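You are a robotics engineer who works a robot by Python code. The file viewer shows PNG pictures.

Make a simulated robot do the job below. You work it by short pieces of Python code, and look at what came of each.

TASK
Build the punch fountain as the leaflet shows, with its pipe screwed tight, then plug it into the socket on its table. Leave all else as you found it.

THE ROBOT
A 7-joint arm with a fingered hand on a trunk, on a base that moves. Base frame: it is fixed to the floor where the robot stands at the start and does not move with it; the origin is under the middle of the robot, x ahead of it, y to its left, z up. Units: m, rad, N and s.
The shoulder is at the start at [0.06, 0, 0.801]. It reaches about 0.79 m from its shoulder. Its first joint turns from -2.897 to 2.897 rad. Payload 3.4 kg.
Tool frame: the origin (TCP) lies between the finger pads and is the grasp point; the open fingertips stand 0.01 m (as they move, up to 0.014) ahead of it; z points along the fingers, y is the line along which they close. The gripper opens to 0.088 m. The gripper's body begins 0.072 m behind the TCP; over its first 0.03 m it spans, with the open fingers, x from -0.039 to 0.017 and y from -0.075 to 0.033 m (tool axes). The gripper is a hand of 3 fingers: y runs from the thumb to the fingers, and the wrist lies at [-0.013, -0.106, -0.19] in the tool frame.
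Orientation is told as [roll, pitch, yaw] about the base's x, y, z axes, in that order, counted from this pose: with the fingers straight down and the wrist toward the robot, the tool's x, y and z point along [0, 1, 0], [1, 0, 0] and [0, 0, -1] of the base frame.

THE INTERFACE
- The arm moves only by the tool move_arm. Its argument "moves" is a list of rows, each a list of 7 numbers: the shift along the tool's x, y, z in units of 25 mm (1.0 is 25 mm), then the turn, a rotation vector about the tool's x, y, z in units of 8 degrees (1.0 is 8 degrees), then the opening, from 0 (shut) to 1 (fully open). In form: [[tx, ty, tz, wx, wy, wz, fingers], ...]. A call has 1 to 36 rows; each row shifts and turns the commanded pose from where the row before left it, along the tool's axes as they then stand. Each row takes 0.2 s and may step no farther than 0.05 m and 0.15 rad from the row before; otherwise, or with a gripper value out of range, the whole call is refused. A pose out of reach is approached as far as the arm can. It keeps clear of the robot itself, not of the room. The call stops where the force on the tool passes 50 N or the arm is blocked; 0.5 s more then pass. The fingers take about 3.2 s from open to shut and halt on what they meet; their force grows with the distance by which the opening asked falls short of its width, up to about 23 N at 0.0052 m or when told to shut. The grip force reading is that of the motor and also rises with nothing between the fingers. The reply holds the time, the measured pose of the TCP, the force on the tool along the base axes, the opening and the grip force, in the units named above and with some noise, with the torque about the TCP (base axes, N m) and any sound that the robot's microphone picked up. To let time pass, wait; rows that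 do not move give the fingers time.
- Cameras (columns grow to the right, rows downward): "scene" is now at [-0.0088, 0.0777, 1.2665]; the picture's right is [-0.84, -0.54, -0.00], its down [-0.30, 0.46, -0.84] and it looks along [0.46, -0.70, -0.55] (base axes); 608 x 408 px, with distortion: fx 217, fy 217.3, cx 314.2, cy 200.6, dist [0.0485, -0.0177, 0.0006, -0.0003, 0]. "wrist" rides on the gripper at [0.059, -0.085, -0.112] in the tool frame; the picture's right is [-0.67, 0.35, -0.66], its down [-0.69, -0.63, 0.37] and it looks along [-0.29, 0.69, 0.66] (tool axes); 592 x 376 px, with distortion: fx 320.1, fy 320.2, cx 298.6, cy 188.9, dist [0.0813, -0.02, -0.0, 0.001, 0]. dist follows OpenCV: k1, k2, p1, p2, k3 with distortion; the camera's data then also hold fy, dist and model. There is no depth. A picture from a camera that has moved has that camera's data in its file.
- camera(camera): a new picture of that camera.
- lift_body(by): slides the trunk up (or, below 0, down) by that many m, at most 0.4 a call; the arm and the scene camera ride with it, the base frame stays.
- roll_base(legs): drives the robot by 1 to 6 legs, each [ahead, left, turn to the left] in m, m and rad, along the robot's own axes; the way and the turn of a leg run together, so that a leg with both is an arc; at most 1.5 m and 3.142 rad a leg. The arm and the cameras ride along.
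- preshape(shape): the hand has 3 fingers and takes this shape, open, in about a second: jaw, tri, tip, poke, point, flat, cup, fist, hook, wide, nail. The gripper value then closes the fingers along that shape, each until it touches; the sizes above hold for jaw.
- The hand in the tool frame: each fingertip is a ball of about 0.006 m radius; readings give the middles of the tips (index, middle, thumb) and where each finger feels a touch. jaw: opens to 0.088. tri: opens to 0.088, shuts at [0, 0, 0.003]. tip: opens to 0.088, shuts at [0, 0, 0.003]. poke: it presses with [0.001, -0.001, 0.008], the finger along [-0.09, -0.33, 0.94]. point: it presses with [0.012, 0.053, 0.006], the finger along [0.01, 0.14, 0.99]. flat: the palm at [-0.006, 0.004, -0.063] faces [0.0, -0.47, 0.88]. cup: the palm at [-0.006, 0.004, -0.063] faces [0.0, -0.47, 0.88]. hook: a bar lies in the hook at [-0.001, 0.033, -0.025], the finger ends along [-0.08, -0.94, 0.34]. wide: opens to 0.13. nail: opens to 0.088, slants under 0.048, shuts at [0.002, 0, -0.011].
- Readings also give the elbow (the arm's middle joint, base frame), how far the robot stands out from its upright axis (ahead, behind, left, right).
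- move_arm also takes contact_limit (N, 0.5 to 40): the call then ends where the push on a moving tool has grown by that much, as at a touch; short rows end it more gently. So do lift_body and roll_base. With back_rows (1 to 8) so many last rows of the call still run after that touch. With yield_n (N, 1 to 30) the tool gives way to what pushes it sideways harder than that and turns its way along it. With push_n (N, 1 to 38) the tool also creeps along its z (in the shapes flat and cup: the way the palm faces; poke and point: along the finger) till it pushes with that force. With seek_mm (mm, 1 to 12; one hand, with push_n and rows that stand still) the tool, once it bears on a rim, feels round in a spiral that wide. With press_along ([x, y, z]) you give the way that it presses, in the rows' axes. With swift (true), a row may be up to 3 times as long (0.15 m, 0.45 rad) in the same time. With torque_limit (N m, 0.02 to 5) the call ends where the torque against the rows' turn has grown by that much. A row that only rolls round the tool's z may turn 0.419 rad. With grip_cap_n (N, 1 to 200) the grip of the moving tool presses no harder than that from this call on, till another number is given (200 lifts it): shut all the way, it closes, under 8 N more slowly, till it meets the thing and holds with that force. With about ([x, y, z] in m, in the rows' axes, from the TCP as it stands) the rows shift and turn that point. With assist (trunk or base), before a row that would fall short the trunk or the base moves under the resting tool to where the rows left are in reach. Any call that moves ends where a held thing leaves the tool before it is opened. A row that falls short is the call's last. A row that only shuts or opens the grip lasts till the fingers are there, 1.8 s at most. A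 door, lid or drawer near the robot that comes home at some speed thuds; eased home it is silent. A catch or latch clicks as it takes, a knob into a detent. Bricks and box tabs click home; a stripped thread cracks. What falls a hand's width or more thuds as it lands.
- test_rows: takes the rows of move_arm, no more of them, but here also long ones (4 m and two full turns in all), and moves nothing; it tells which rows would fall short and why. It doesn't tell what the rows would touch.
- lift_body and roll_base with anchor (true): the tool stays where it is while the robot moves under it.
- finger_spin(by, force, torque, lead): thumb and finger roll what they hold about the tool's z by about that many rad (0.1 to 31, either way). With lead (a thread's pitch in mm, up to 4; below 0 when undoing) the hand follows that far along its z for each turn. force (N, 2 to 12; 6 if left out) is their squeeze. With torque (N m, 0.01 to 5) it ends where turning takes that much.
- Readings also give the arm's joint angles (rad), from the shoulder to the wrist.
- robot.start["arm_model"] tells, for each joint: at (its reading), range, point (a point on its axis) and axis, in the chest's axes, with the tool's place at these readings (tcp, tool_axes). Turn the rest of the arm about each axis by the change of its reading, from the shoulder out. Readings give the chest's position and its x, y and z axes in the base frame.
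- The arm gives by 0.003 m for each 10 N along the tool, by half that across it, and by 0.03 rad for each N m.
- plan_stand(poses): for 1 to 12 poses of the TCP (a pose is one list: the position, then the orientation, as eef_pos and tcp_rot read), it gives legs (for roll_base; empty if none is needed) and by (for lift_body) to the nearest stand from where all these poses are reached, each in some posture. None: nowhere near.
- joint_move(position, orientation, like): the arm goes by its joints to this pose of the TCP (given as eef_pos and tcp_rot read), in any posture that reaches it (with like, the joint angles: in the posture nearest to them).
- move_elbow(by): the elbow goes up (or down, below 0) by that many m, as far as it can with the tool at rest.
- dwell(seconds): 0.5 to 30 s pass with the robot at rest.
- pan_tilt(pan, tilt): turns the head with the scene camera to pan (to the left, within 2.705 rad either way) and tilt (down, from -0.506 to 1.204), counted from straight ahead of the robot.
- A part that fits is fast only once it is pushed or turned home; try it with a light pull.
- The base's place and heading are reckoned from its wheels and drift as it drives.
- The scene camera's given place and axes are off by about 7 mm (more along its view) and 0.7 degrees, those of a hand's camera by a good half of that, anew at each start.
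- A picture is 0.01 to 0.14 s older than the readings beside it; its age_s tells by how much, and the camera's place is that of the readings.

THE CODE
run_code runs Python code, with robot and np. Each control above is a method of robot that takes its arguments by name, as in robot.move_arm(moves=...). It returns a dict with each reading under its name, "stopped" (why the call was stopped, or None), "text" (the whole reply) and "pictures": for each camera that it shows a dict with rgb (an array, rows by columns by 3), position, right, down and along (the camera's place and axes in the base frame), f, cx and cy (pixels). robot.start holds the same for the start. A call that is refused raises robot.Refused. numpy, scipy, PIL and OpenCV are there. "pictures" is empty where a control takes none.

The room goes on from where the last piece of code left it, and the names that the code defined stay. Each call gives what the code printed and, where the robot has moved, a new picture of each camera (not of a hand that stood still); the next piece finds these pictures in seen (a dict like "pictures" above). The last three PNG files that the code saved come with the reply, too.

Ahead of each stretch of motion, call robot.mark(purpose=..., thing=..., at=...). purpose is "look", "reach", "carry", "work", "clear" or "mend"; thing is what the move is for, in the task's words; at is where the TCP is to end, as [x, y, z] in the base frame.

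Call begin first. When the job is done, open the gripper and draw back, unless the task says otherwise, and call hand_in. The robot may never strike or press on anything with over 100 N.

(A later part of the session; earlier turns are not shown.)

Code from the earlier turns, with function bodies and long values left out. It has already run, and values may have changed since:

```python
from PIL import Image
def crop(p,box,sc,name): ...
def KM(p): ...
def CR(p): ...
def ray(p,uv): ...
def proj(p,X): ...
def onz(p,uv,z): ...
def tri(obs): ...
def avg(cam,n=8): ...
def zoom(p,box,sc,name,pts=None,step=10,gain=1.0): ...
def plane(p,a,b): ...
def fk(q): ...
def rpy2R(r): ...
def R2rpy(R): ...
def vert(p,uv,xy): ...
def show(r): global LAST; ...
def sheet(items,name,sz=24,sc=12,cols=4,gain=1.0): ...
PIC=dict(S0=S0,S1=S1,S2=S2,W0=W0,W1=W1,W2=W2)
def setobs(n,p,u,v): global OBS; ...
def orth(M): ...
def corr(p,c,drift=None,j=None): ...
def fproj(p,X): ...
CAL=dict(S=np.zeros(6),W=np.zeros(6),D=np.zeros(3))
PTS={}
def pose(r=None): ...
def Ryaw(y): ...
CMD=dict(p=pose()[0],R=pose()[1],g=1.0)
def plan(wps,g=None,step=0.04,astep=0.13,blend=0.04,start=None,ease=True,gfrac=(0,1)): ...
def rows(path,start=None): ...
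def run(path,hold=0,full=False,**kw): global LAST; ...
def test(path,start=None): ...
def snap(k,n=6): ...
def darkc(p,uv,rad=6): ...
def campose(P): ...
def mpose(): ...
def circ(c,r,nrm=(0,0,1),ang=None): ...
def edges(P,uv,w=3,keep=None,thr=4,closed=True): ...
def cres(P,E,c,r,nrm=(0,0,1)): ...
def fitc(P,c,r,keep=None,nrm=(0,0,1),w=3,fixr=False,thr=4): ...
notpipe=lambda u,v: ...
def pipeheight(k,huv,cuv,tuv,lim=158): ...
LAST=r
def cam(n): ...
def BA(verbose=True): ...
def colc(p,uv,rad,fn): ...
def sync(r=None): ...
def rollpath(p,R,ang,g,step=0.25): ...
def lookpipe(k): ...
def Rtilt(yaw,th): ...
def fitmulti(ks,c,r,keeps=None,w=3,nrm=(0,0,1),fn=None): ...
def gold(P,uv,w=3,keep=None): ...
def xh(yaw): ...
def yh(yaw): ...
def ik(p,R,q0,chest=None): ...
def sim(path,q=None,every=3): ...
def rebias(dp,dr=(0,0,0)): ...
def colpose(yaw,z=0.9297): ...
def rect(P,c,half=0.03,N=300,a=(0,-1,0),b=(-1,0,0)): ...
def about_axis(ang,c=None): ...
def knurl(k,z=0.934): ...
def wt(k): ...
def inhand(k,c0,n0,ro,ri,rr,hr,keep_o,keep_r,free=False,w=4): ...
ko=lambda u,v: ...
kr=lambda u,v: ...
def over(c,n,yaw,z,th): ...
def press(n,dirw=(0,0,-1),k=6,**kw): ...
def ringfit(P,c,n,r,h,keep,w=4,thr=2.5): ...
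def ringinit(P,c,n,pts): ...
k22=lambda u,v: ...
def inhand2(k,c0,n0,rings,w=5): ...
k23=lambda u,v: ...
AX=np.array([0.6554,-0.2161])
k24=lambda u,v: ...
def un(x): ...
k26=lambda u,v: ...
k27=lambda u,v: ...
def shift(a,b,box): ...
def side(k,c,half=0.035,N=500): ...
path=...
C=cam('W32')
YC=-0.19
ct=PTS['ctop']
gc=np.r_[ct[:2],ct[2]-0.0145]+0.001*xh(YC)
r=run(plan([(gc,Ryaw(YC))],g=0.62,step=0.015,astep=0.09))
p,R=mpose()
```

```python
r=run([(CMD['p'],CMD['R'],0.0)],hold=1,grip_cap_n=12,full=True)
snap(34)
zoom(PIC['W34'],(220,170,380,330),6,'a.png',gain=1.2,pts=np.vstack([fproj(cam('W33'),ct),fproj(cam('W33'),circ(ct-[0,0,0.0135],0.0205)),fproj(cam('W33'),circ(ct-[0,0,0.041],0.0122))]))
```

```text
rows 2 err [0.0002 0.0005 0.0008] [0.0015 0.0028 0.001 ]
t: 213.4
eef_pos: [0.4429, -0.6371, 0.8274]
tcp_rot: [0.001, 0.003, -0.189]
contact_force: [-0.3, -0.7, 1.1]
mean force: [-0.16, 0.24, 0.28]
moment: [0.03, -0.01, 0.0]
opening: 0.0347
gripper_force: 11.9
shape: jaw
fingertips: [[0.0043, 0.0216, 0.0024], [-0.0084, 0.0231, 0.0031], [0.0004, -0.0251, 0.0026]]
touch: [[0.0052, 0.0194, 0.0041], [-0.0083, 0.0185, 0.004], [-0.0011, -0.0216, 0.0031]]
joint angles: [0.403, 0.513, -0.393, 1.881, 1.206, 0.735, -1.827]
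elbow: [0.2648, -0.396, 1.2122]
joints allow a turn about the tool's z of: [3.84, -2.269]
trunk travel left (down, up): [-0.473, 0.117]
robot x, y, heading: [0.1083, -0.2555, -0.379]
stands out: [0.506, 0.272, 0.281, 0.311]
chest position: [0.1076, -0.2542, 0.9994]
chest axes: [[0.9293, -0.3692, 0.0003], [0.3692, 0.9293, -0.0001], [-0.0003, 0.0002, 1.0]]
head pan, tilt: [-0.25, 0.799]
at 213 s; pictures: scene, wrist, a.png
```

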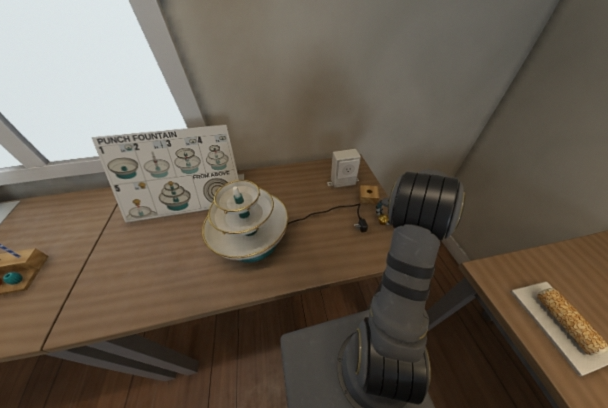

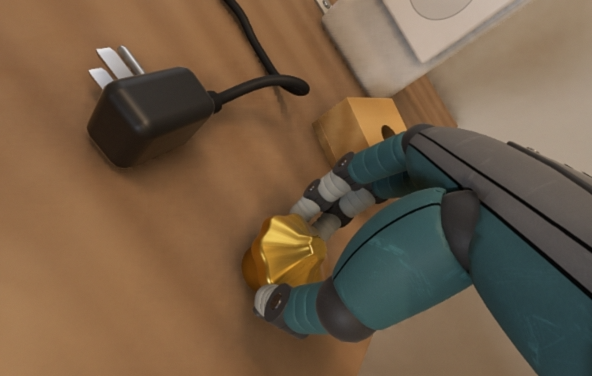

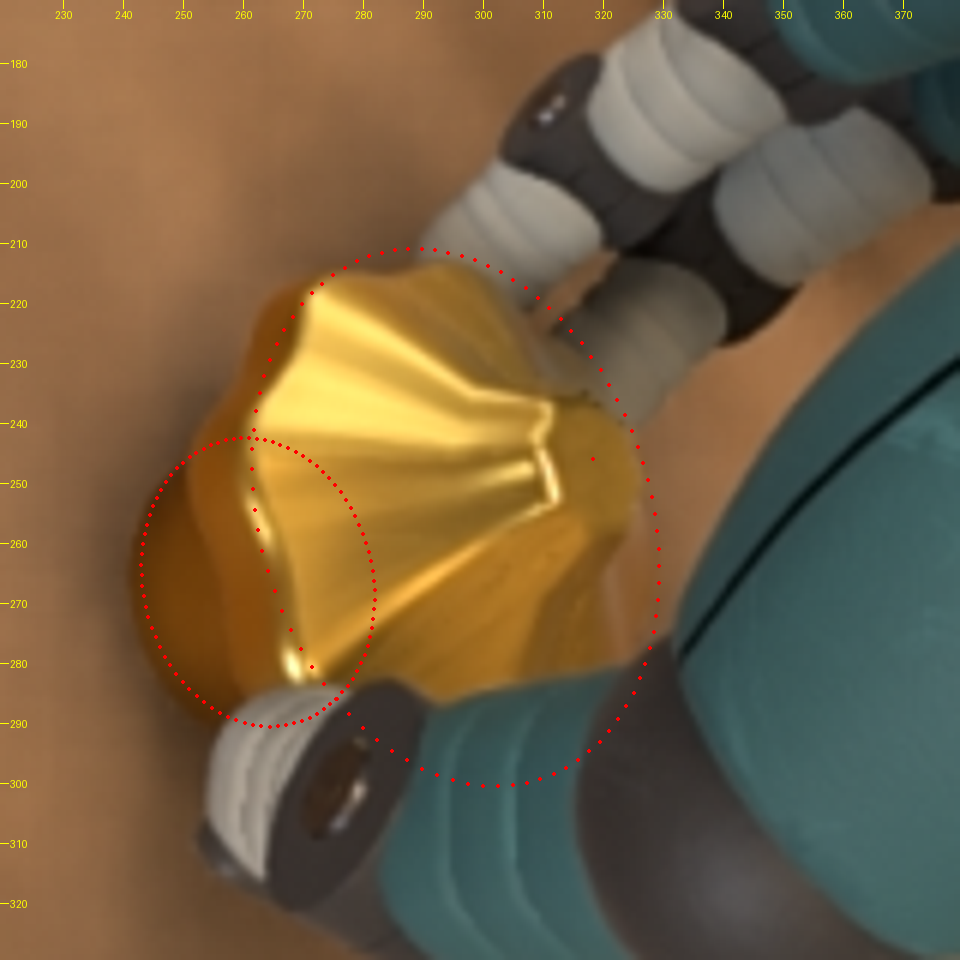

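```python
AX=np.array([0.655,-0.2155])
YK=0.16;Rk=Ryaw(YK);q=np.r_[AX,1.097]-Rk@np.array([-0.0012,-0.0012,0])
p0=CMD['p'].copy()
path=plan([(p0+[0,0,0.05],CMD['R']),(p0+[0.11,0.22,0.285],Ryaw(0.05)),(q+[0,0,0.022],Rk),(q,Rk)],blend=0.07,step=0.04)
print(np.array([np.r_[np.linalg.norm(a[0][:2]-AX),a[0][2]] for a in path]).T)
robot.mark(purpose='carry',thing='crown',at=(q-[0,0,0.038]).tolist())
r=run(path,full=True)
snap(35);p,R=mpose();print(p-CMD['p'])
zoom(PIC['W35'],(190,170,380,330),6,'a.png',gain=1.2,pts=np.vstack([fproj(cam('W33'),ct),fproj(cam('W33'),circ(ct-[0,0,0.0135],0.0205)),fproj(cam('W33'),circ(ct-[0,0,0.041],0.0122)),fproj(cam('W35'),circ(np.r_[AX,1.048],0.0055)),fproj(cam('W35'),circ(np.r_[AX,1.02],0.0112))]))
zoom(PIC['S35'],(200,150,280,230),11,'b.png',gain=1.3)
```

```text
[[0.4724 0.469  0.4469 0.42   0.3921 0.3642 0.3364 0.3085 0.2806 0.2509 0.2167 0.1795 0.1411 0.1025 0.064  0.0255 0.0012 0.0017]
 [0.8405 0.8677 0.8991 0.9267 0.9534 0.98   1.0066 1.0333 1.0599 1.0843 1.1021 1.1118 1.1144 1.1156 1.1169 1.1167 1.1108 1.097 ]]
rows 18 err [-0.0026 -0.0008 -0.0007] [-0.0016  0.0038  0.001 ]
t: 218.3
eef_pos: [0.6534, -0.2149, 1.0963]
tcp_rot: [-0.001, 0.004, 0.161]
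contact_force: [-0.3, 0.1, 0.5]
moment: [0.03, -0.01, -0.02]
opening: 0.0326
gripper_force: 11.6
shape: jaw
fingertips: [[0.0043, 0.0216, 0.0024], [-0.0093, 0.022, 0.003], [0.0, -0.0253, 0.003]]
touch: [[0.0052, 0.019, 0.0035], [-0.0069, 0.019, 0.0034], [0.0003, -0.0213, 0.0038]]
joint angles: [-0.37, 0.178, 0.106, 1.388, 0.031, 0.935, -0.08]
elbow: [0.2433, -0.2764, 1.2511]
joints allow a turn about the tool's z of: [1.571, -1.222]
trunk travel left (down, up): [-0.473, 0.117]
robot x, y, heading: [0.1083, -0.2555, -0.379]
stands out: [0.546, 0.272, 0.281, 0.264]
chest position: [0.1079, -0.2537, 1.0006]
chest axes: [[0.9293, -0.3692, 0.0003], [0.3692, 0.9293, -0.0008], [0.0, 0.0009, 1.0]]
head pan, tilt: [-0.25, 0.799]
[-0.0007 -0.0006 -0.0012]
at 218 s; pictures: scene, wrist, a.png, b.png
```

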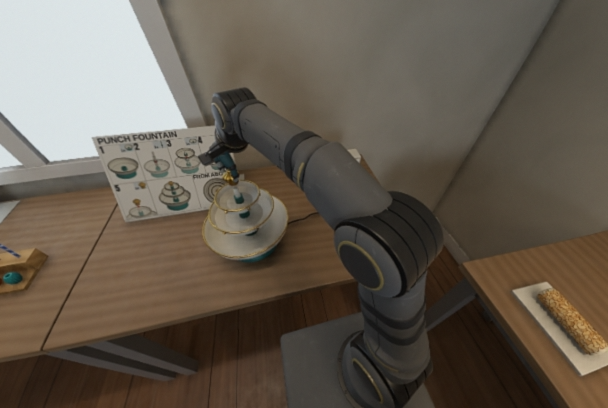

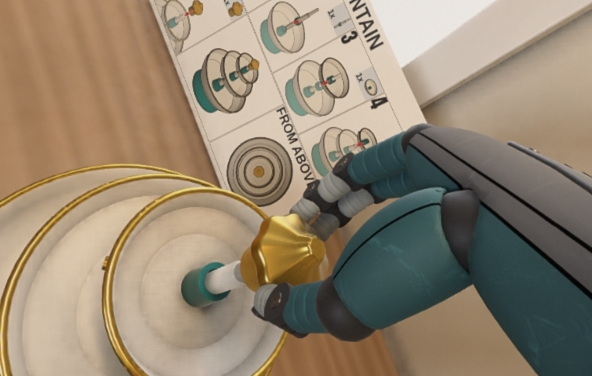

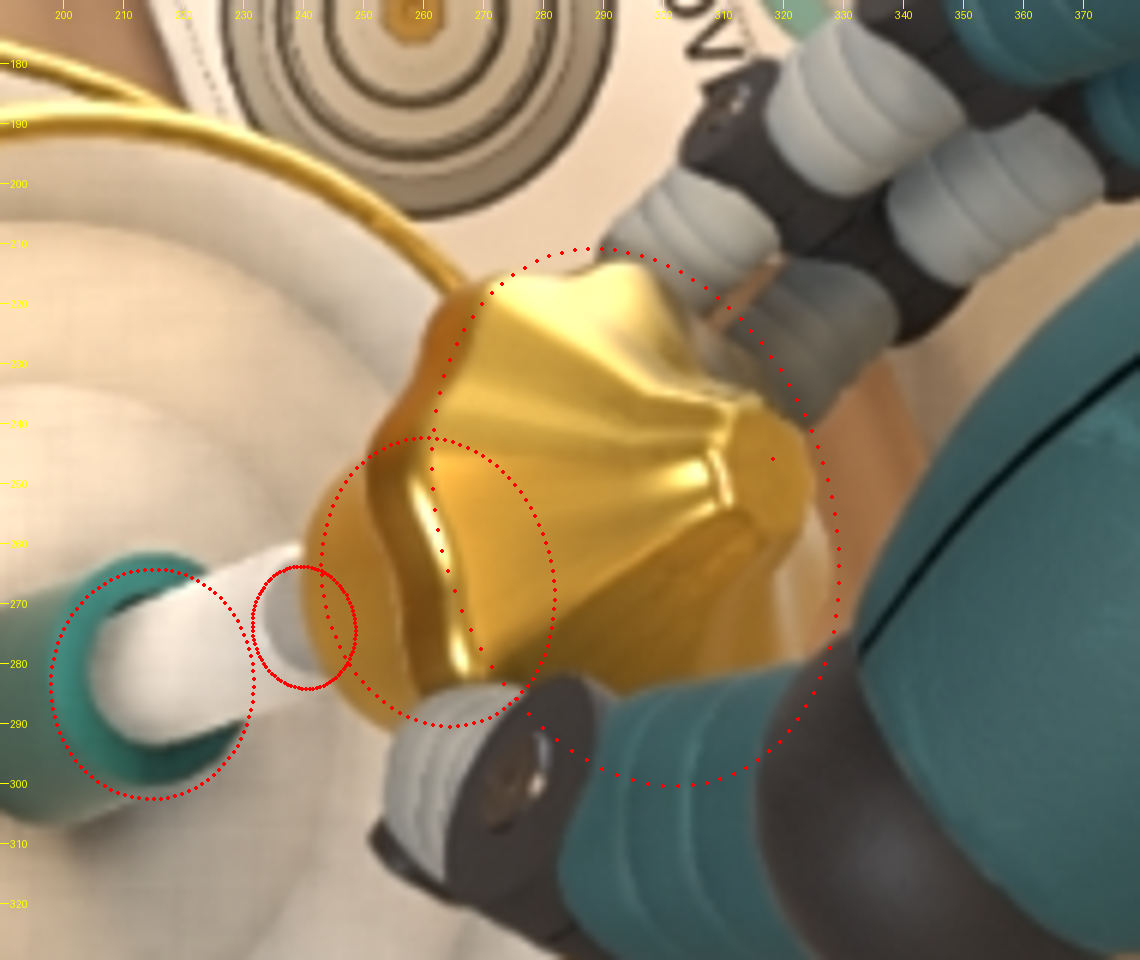

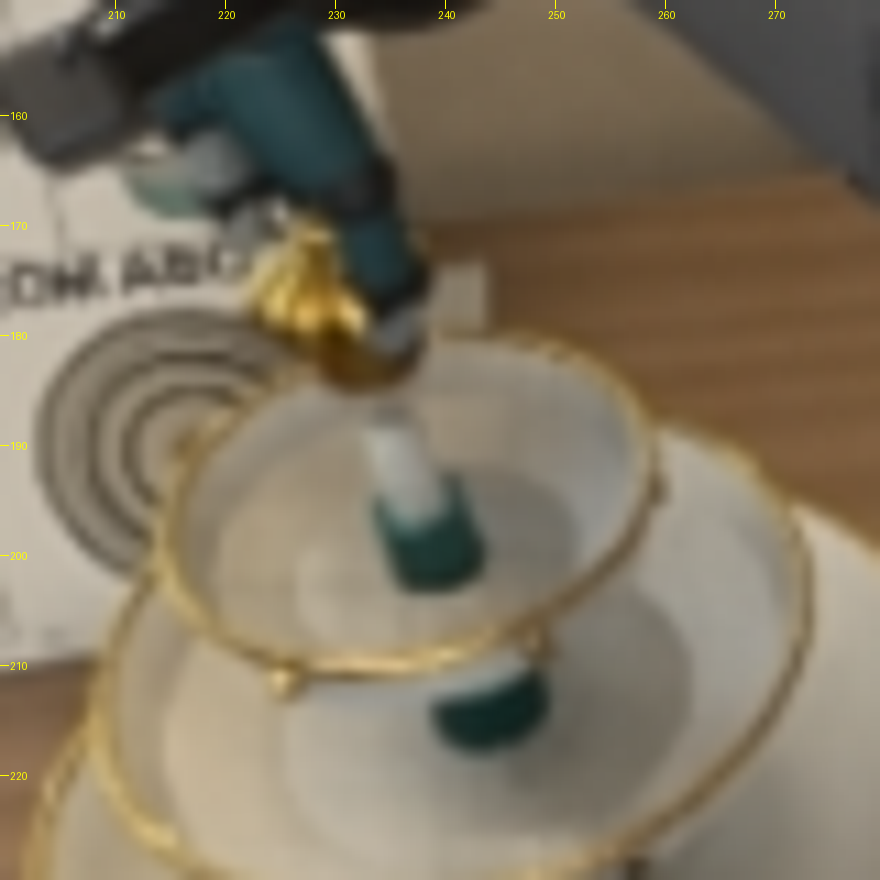

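```python
C=cam('W33');cf0,rf,_=fitc(C,np.r_[ct[:2],0.8003],0.0122,lambda u,v:(u<254 and v>249) or v>287.5,w=2)
print('rest: top',onz(C,(318.5,245.5),ct[2]),campose(PIC['W33'])[0])
C=cam('W35');p,R=mpose()
cf,_,Ea=fitc(C,onz(C,(259.5,267.5),p[2]-0.0278),rf,lambda u,v:u<253 and v>249,w=2,fixr=True)
tp=onz(C,(316.5,248),p[2]+0.013);print('crown top',tp)
pt,_,Eb=fitc(C,onz(C,(241.5,271),1.048),0.0054,lambda u,v:u<239.5,w=2,fixr=True)
hb,_,Ec=fitc(C,onz(C,(215,281),1.02),0.0112,lambda u,v:u<220,w=2,fixr=True)
zoom(PIC['W35'],(190,220,340,320),7,'a.png',gain=1.2,pts=np.vstack([Ea,Eb,Ec,[[316.5,248]]]))
```

```text
circle [ 0.4427 -0.6381  0.8003] r 0.0126 uv [263.0174 265.0383] n 39 med 0.13
rest: top [ 0.4427 -0.6385  0.8411] [ 0.4422 -0.637   0.8277]
circle [ 0.6544 -0.2158  1.068 ] r 0.0126 uv [261.0077 267.7106] n 27 med 0.10
crown top [ 0.6548 -0.216   1.1088]
circle [ 0.6566 -0.2154  1.048 ] r 0.0054 uv [241.9277 271.876 ] n 36 med 0.01
circle [ 0.6558 -0.2142  1.02  ] r 0.0112 uv [215.1108 280.565 ] n 54 med 0.20
at 218 s; pictures: a.png
```

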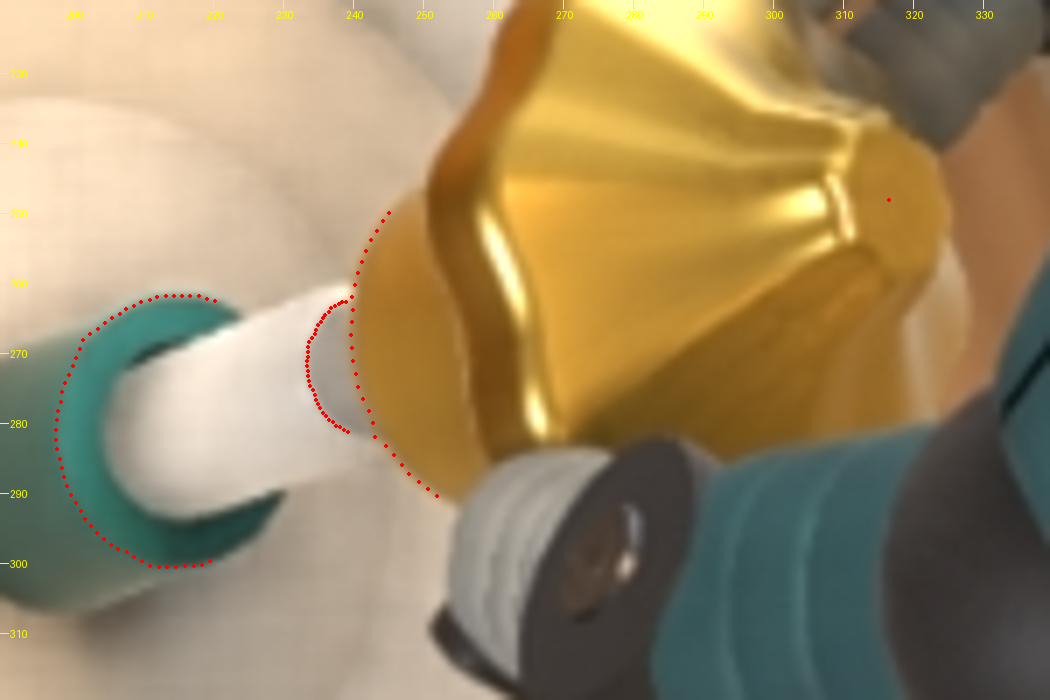

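```python
q1=CMD['p']+[0.0015,0.0008,-0.014]
path=plan([(q1,CMD['R'])],step=0.005,ease=False)
path+=plan([(q1-[0,0,0.032],CMD['R'])],step=0.002,ease=False,start=path[-1][:2])
r=run(path,contact_limit=4,full=True)
def lookcrown(k):
    snap(k);p,R=mpose();C=cam('W%d'%k);print('tcp',p)
    zoom(PIC['W%d'%k],(190,170,380,330),6,'a.png',gain=1.2,pts=np.vstack([Ea,[[316.5,248]],fproj(C,circ(np.r_[0.6558,-0.2146,1.02],0.0112))]))
    zoom(PIC['S%d'%k],(200,150,280,230),11,'b.png',gain=1.3)
lookcrown(36)
```

```text
rows 19 err [0.0004 0.0014 0.01  ] [-0.0016  0.0038  0.001 ]
t: 222.1
eef_pos: [0.6579, -0.2119, 1.061]
tcp_rot: [-0.001, 0.004, 0.161]
contact_force: [-0.3, -2.0, 1.1]
moment: [-0.02, -0.03, 0.0]
opening: 0.0335
gripper_force: 12.0
shape: jaw
fingertips: [[0.0043, 0.0216, 0.0024], [-0.0093, 0.022, 0.003], [-0.0001, -0.025, 0.0015]]
touch: [[0.0056, 0.0195, 0.0035], [-0.0079, 0.0188, 0.0039], [-0.0007, -0.0214, 0.0037]]
joint angles: [-0.37, 0.18, 0.11, 1.497, 0.03, 0.824, -0.082]
elbow: [0.2433, -0.2764, 1.2511]
joints allow a turn about the tool's z of: [1.745, -1.396]
trunk travel left (down, up): [-0.473, 0.117]
robot x, y, heading: [0.1083, -0.2555, -0.379]
stands out: [0.548, 0.272, 0.281, 0.264]
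chest position: [0.1077, -0.2539, 1.0006]
chest axes: [[0.9293, -0.3692, 0.0004], [0.3692, 0.9293, -0.0006], [-0.0002, 0.0007, 1.0]]
head pan, tilt: [-0.25, 0.799]
stopped in row 16: the force on the tool changed by as much as was asked; the commanded pose now lies on the row's line, as far along as the tool got
tcp [ 0.6566 -0.2128  1.062 ]
at 222 s; pictures: scene, wrist, a.png, b.png
```

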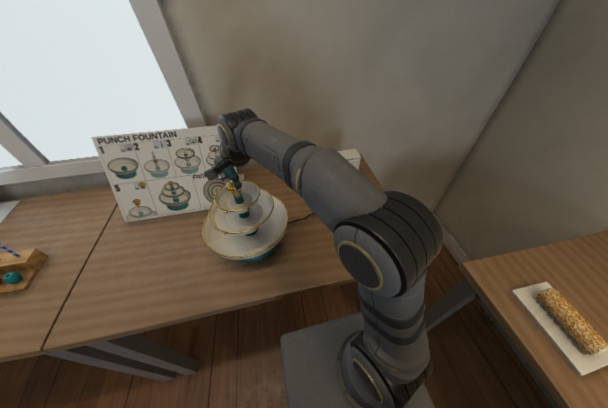

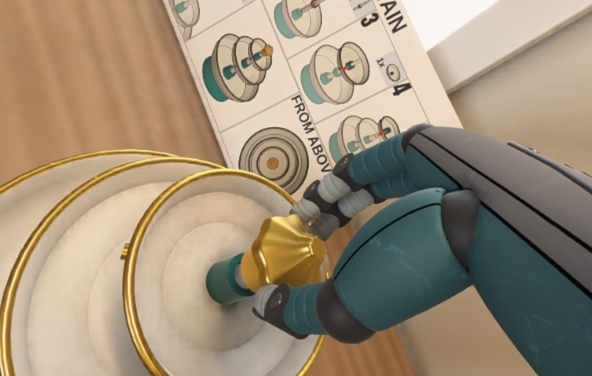

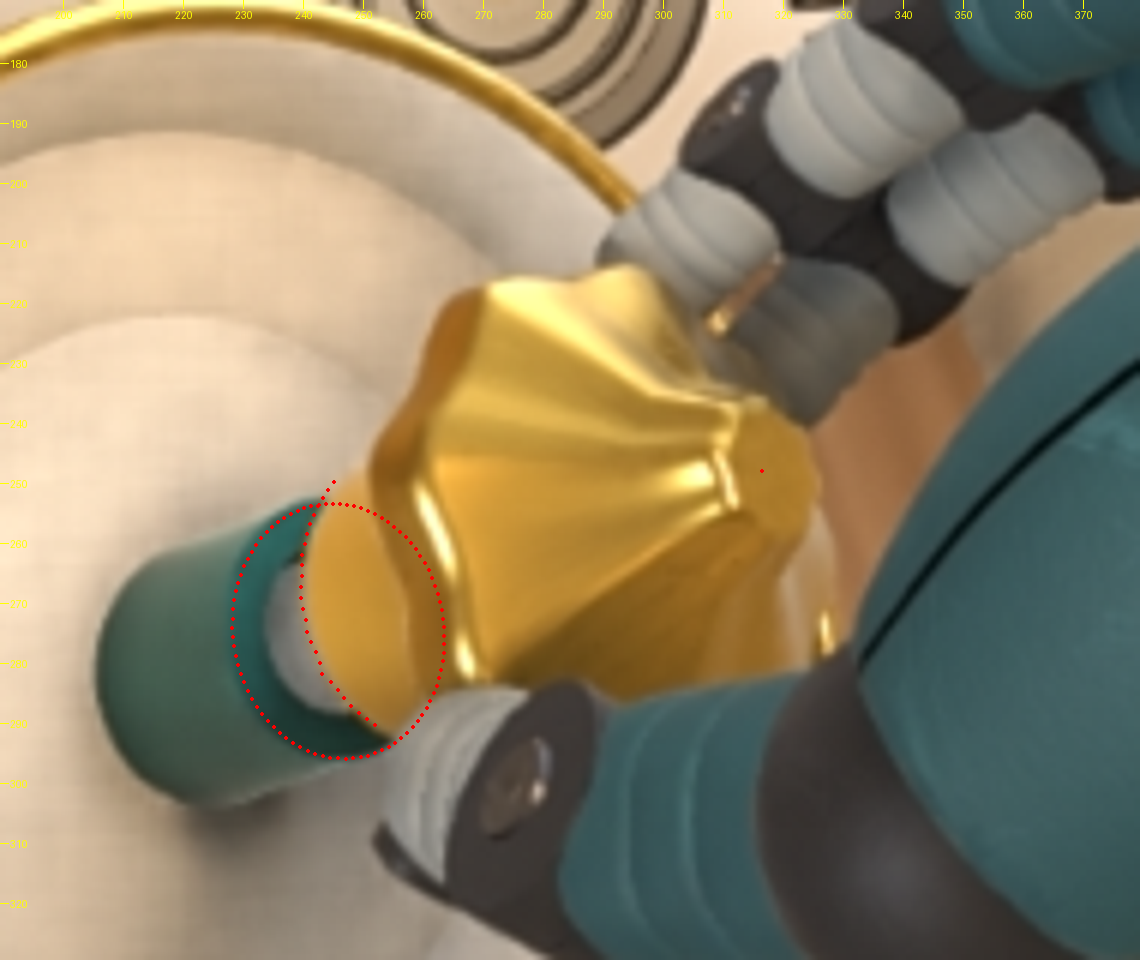

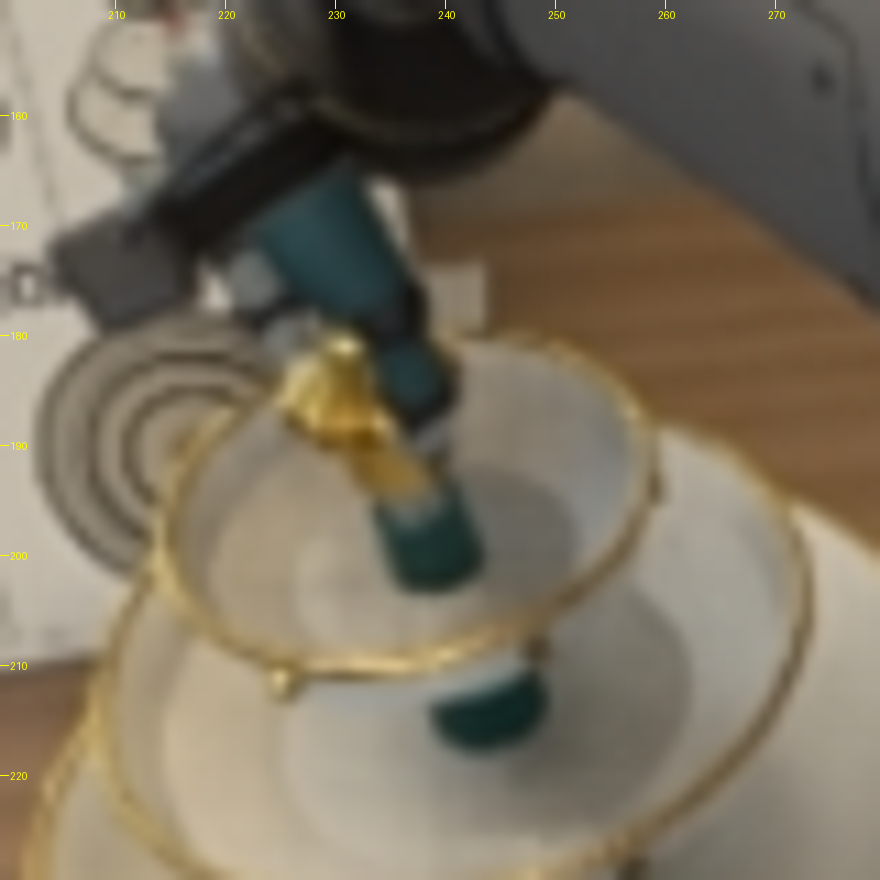

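```python
robot.mark(purpose='work',thing='crown',at=(CMD['p']-[0,0,0.002]).tolist())
q=CMD['p']+[0,-0.001,0]
r=run([(q,CMD['R'],0.0)]*8,push_n=12,grip_cap_n=16,full=True)
lookcrown(37)
```

```text
rows 8 err [-0.0003 -0.0014 -0.0024] [ 0.0004 -0.007  -0.0001]
t: 223.9
eef_pos: [0.657, -0.2148, 1.0591]
tcp_rot: [-0.001, -0.003, 0.16]
contact_force: [0.1, -1.3, 10.9]
mean force: [0.46, -1.18, 9.39]
moment: [0.02, 0.04, 0.0]
opening: 0.0325
gripper_force: 16.0
shape: jaw
fingertips: [[0.0052, 0.021, 0.0024], [-0.0086, 0.0215, 0.0029], [0.0006, -0.0248, 0.0024]]
touch: [[0.0032, 0.0175, 0.0037], [-0.0083, 0.0181, 0.0039], [-0.0006, -0.0222, 0.0024]]
joint angles: [-0.368, 0.178, 0.11, 1.51, 0.031, 0.808, -0.084]
elbow: [0.2433, -0.2764, 1.2511]
joints allow a turn about the tool's z of: [1.745, -1.396]
trunk travel left (down, up): [-0.473, 0.117]
robot x, y, heading: [0.1083, -0.2555, -0.379]
stands out: [0.548, 0.272, 0.281, 0.264]
chest position: [0.1067, -0.2545, 1.0007]
chest axes: [[0.9293, -0.3693, 0.001], [0.3693, 0.9293, -0.0002], [-0.0009, 0.0005, 1.0]]
head pan, tilt: [-0.25, 0.799]
heard: snap
tcp [ 0.6573 -0.2137  1.0587]
at 224 s; pictures: scene, wrist, a.png, b.png
```

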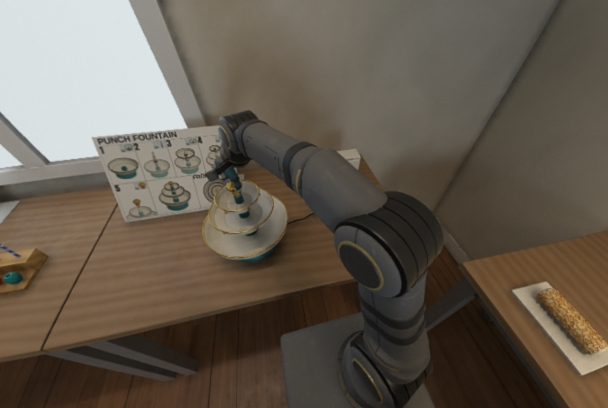

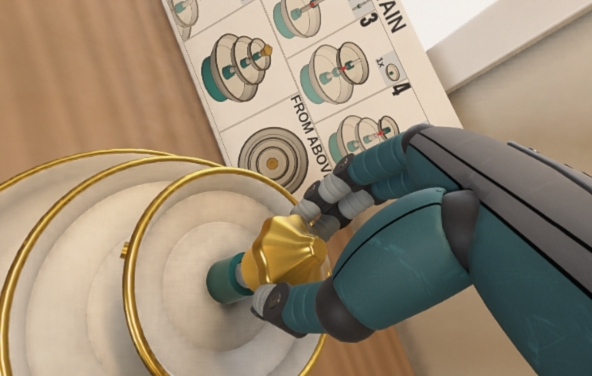

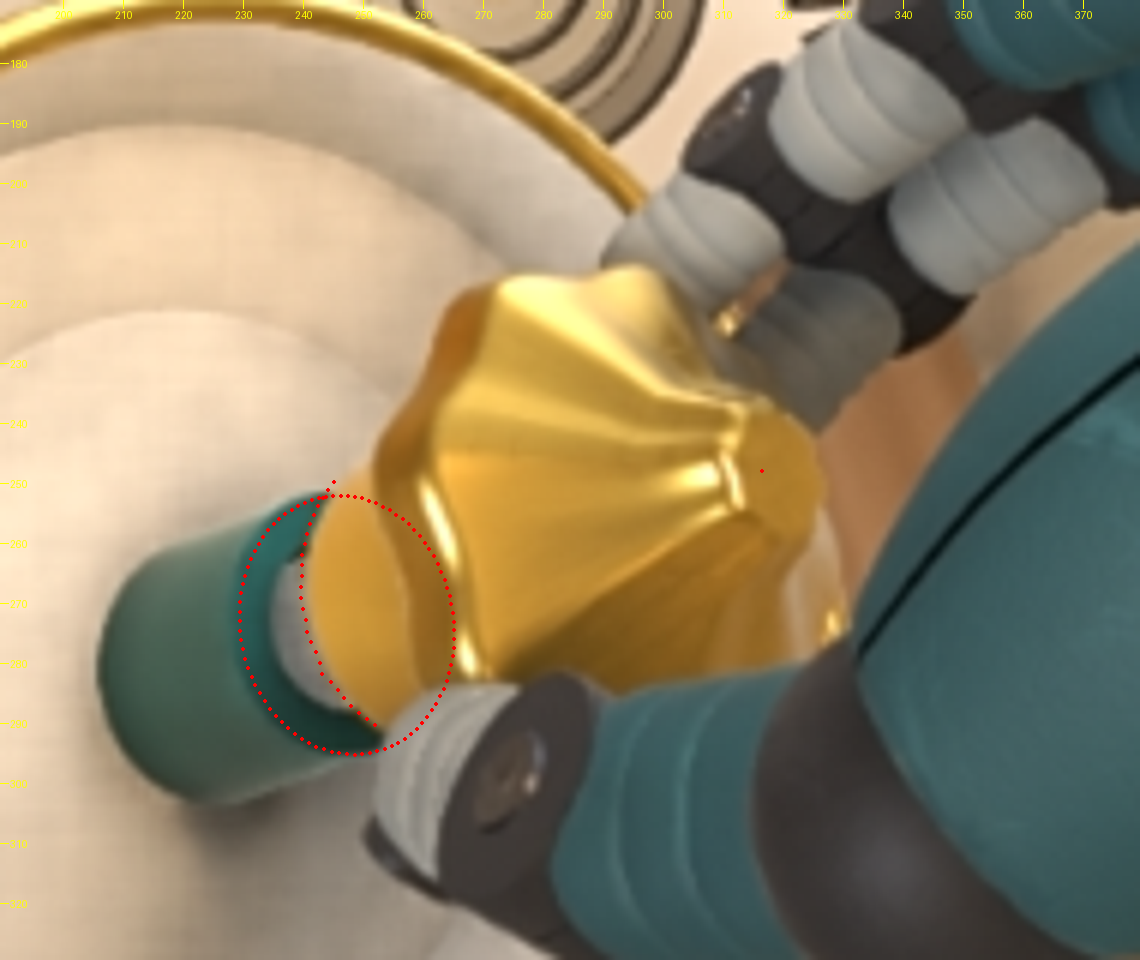

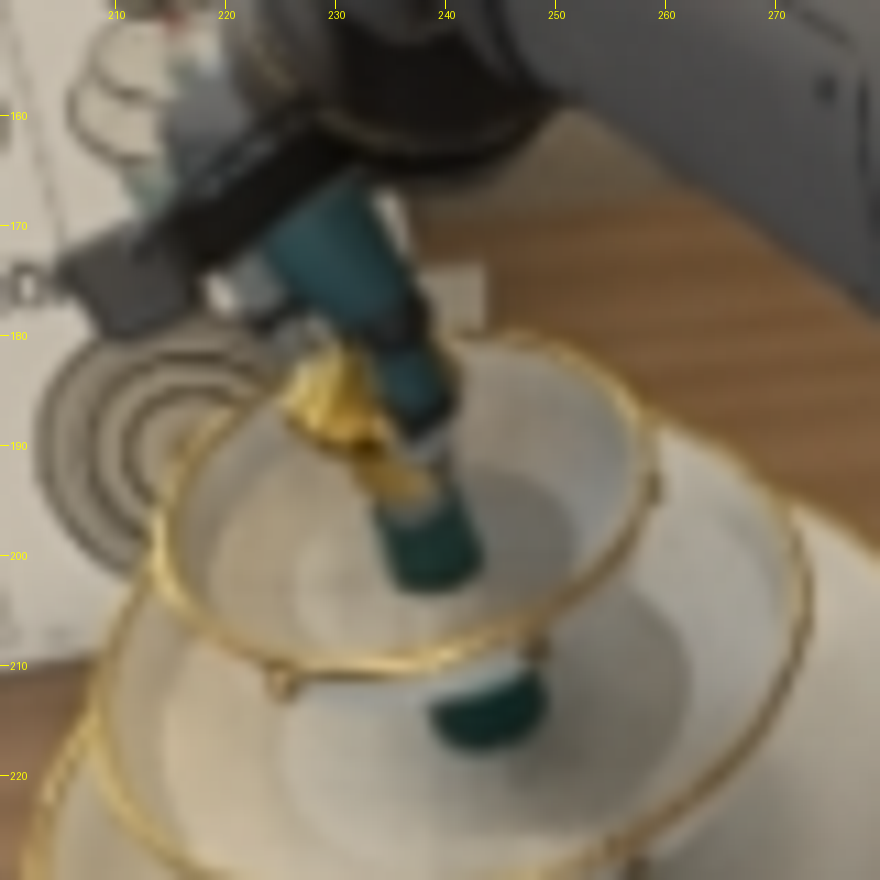

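```python
r=press(3,dirw=(0,0,1),k=6)
lookcrown(38)
```

```text
rows 6 err [0.0015 0.0008 0.0085] [-0.      0.0053  0.0009]
t: 225.5
eef_pos: [0.6587, -0.2135, 1.0674]
tcp_rot: [0.001, 0.002, 0.161]
contact_force: [0.3, 0.1, -0.6]
mean force: [-0.07, -0.89, 1.24]
moment: [0.0, 0.0, 0.01]
opening: 0.0316
gripper_force: 15.7
shape: jaw
fingertips: [[0.0052, 0.021, 0.0024], [-0.0085, 0.0219, 0.003], [0.0003, -0.0252, 0.0024]]
touch: [[0.0039, 0.0181, 0.0036], [-0.0072, 0.0177, 0.0054], [-0.0001, -0.021, 0.0032]]
joint angles: [-0.368, 0.182, 0.11, 1.475, 0.031, 0.845, -0.082]
elbow: [0.2432, -0.2751, 1.2487]
joints allow a turn about the tool's z of: [1.745, -1.396]
trunk travel left (down, up): [-0.473, 0.117]
robot x, y, heading: [0.1083, -0.2554, -0.379]
stands out: [0.548, 0.272, 0.281, 0.264]
chest position: [0.108, -0.2539, 0.9996]
chest axes: [[0.9293, -0.3692, 0.0003], [0.3692, 0.9293, -0.0008], [0.0, 0.0009, 1.0]]
head pan, tilt: [-0.25, 0.799]
heard: pop
tcp [ 0.6569 -0.2142  1.0679]
at 226 s; pictures: scene, wrist, a.png, b.png
```

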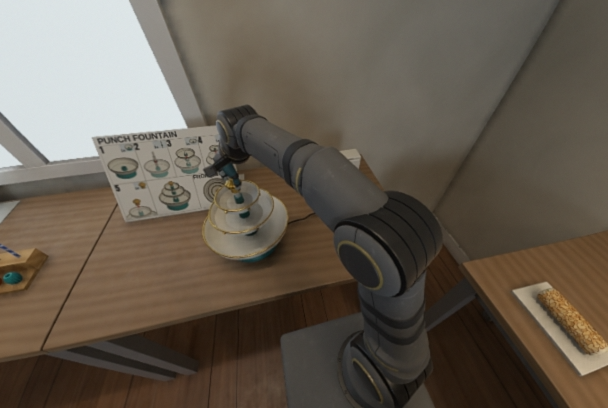

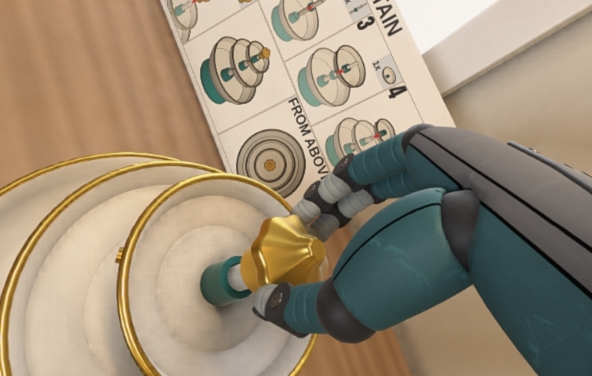

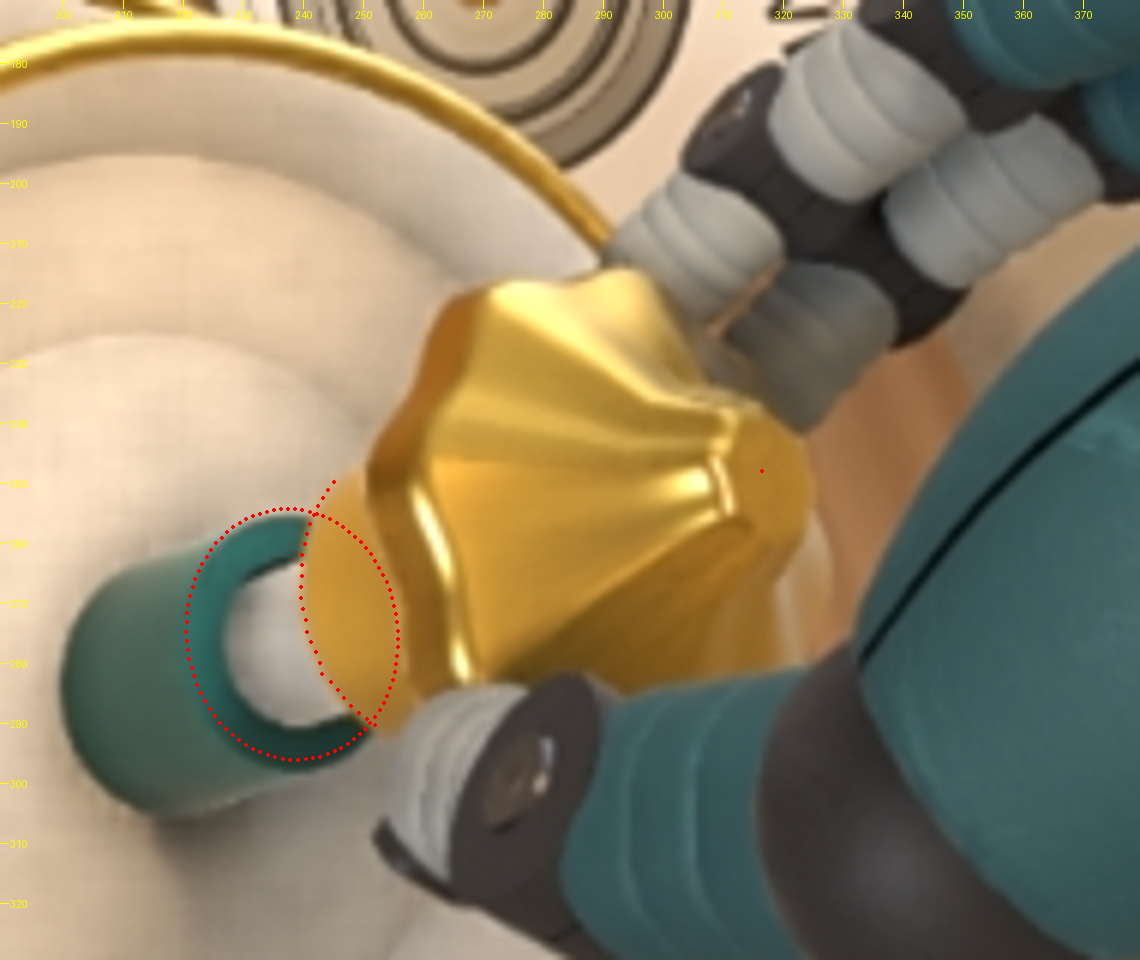

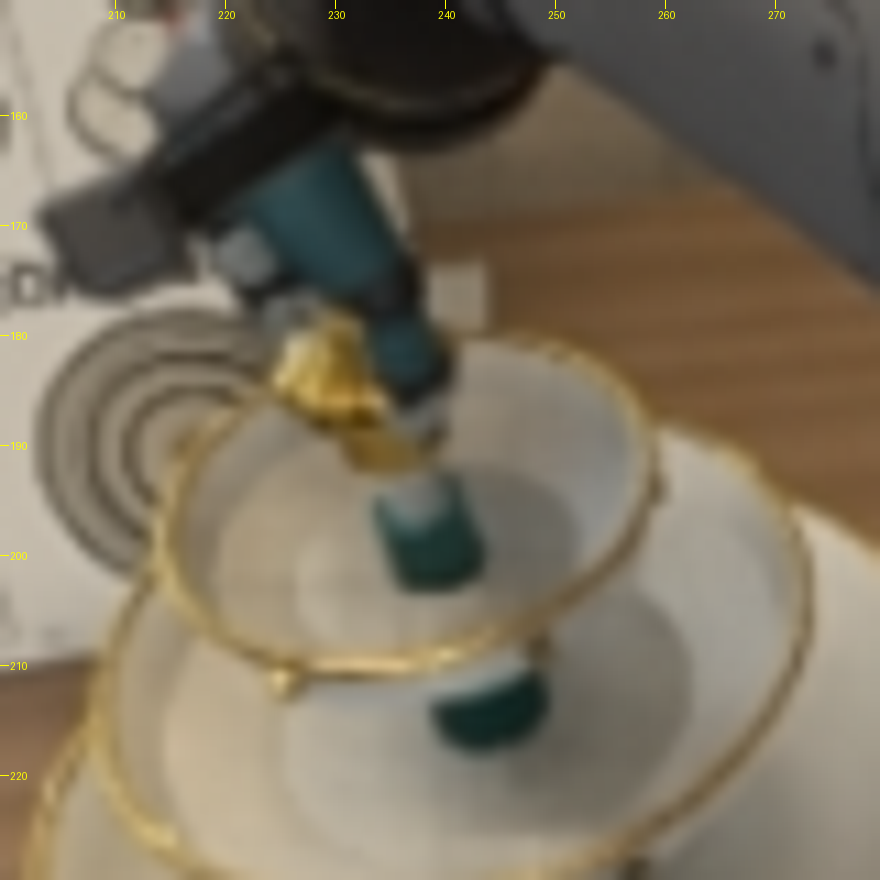

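```python
robot.mark(purpose='mend',thing='crown',at=[0.657,-0.214,1.059])
q=CMD['p']+[-0.0005,0,0.016]
r=run(plan([(q,CMD['R'])],step=0.008))
snap(39);C=cam('W39');p,R=mpose();print(p)
cf,_,Ea=fitc(C,onz(C,(260,268),p[2]-0.0278),rf,lambda u,v:u<253 and v>249,w=2,fixr=True)
print('crown top',onz(C,(316.5,249.5),p[2]+0.013))
hb,_,Ec=fitc(C,np.array([0.6558,-0.2146,1.02]),0.0112,lambda u,v:u<228,w=3,fixr=True)
zoom(PIC['W39'],(190,220,340,320),7,'a.png',gain=1.2,pts=np.vstack([Ea,Ec,[[316.5,249.5]]]))
```

```text
rows 4 err [-0.0015  0.0004 -0.0005] [ 0.0006 -0.0013  0.0008]
{'stopped': None, 't': 226.8, 'eef_pos': [0.6558, -0.2134, 1.0831], 'tcp_rot': [0.001, 0.002, 0.161], 'contact_force': [0.3, 0.0, 0.0], 'moment': [0.01, 0.03, 0.0], 'opening': 0.0316, 'gripper_force': 15.8, 'joint angles': [-0.368, 0.18, 0.11, 1.426, 0.028, 0.895, -0.08]}
[ 0.6563 -0.214   1.0826]
circle [ 0.6552 -0.2154  1.0548] r 0.0126 uv [261.1019 268.427 ] n 28 med 0.10
crown top [ 0.6553 -0.2156  1.0956]
circle [ 0.6549 -0.2144  1.02  ] r 0.0112 uv [224.9856 280.0078] n 50 med 0.19
at 227 s; pictures: scene, wrist, a.png
```

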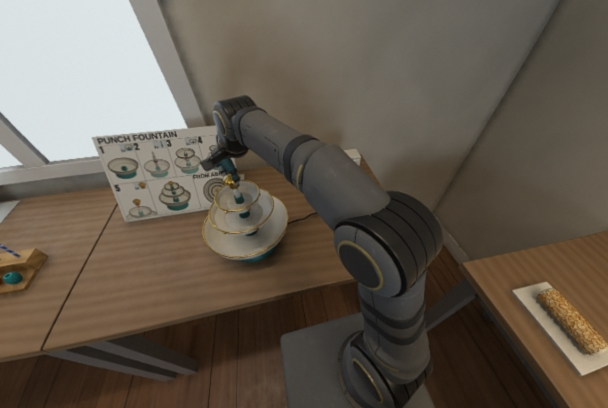

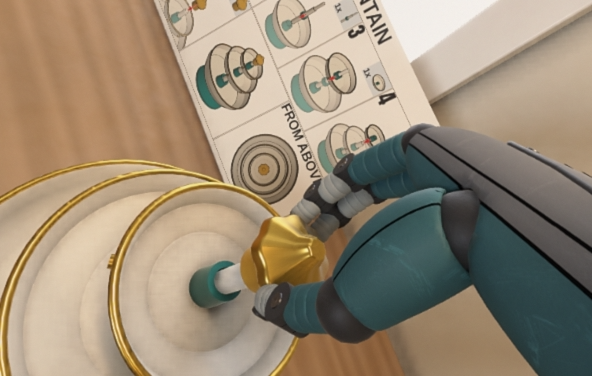

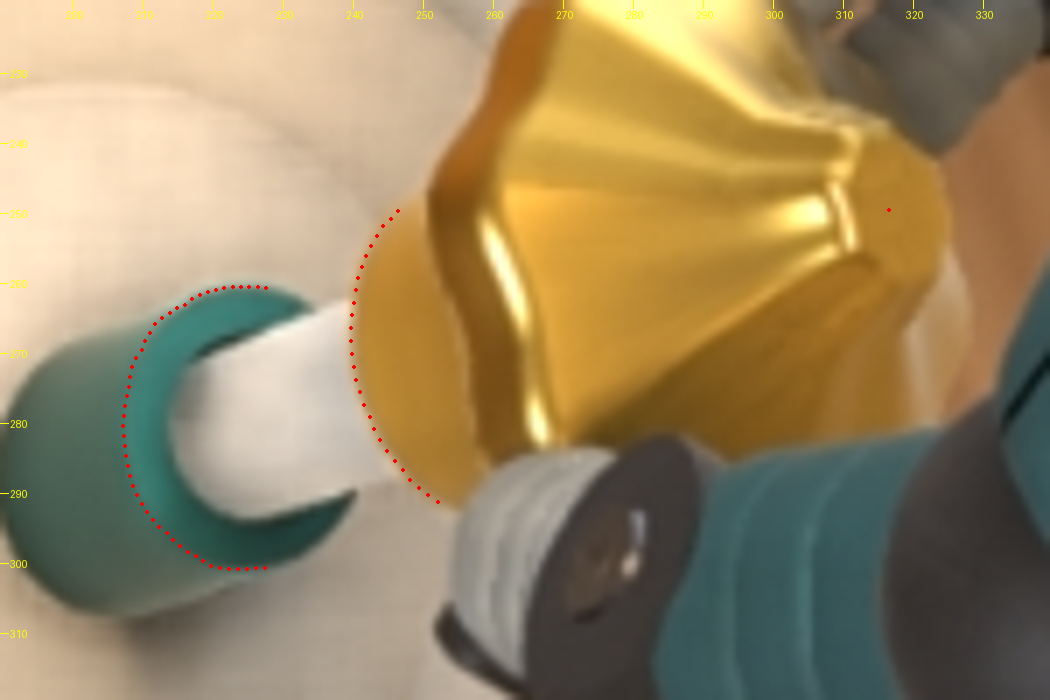

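```python
robot.mark(purpose='work',thing='crown',at=[0.6565,-0.214,1.059])
r=run(plan([(CMD['p']-[0,0,0.027],CMD['R'])],step=0.0025,ease=False),contact_limit=4);print(r.get('heard'))
if LAST['eef_pos'][2]<1.065:
    r=run([(CMD['p'],CMD['R'],0.0)]*8,push_n=14,full=True)
lookcrown(40)
```

```text
rows 11 err [-0.0007 -0.0019  0.0044] [ 0.0006 -0.0013  0.0008]
{'stopped': "stopped in row 11: the force on the tool changed by as much as was asked; the commanded pose now lies on the row's line, as far along as the tool got", 't': 229.7, 'eef_pos': [0.6566, -0.2157, 1.061], 'tcp_rot': [0.001, 0.002, 0.161], 'contact_force': [0.8, 0.7, 1.4], 'moment': [0.02, -0.01, -0.01], 'opening': 0.0316, 'gripper_force': 15.9, 'joint angles': [-0.365, 0.178, 0.112, 1.499, 0.031, 0.824, -0.086]}
None
rows 8 err [-0.0017  0.0007 -0.0016] [-0.0004 -0.0075 -0.0018]
t: 231.4
eef_pos: [0.6551, -0.2142, 1.0595]
tcp_rot: [-0.001, -0.004, 0.159]
contact_force: [1.5, -0.7, 14.2]
mean force: [0.86, -0.36, 9.72]
moment: [-0.01, 0.0, -0.03]
opening: 0.0323
gripper_force: 16.1
shape: jaw
fingertips: [[0.0052, 0.0217, 0.0033], [-0.0091, 0.0221, 0.0032], [-0.0005, -0.0251, 0.0021]]
touch: [[0.0038, 0.0189, 0.0045], [-0.0076, 0.0191, 0.0042], [0.0001, -0.0212, 0.0033]]
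joint angles: [-0.365, 0.173, 0.112, 1.517, 0.031, 0.803, -0.084]
elbow: [0.2428, -0.2753, 1.2503]
joints allow a turn about the tool's z of: [1.745, -1.396]
trunk travel left (down, up): [-0.473, 0.117]
robot x, y, heading: [0.1083, -0.2555, -0.379]
stands out: [0.547, 0.272, 0.281, 0.264]
chest position: [0.1082, -0.2541, 0.9998]
chest axes: [[0.9293, -0.3692, 0.0011], [0.3692, 0.9293, -0.0004], [-0.0009, 0.0008, 1.0]]
head pan, tilt: [-0.25, 0.799]
heard: snap
tcp [ 0.6555 -0.214   1.0592]
at 231 s; pictures: scene, wrist, a.png, b.png
```

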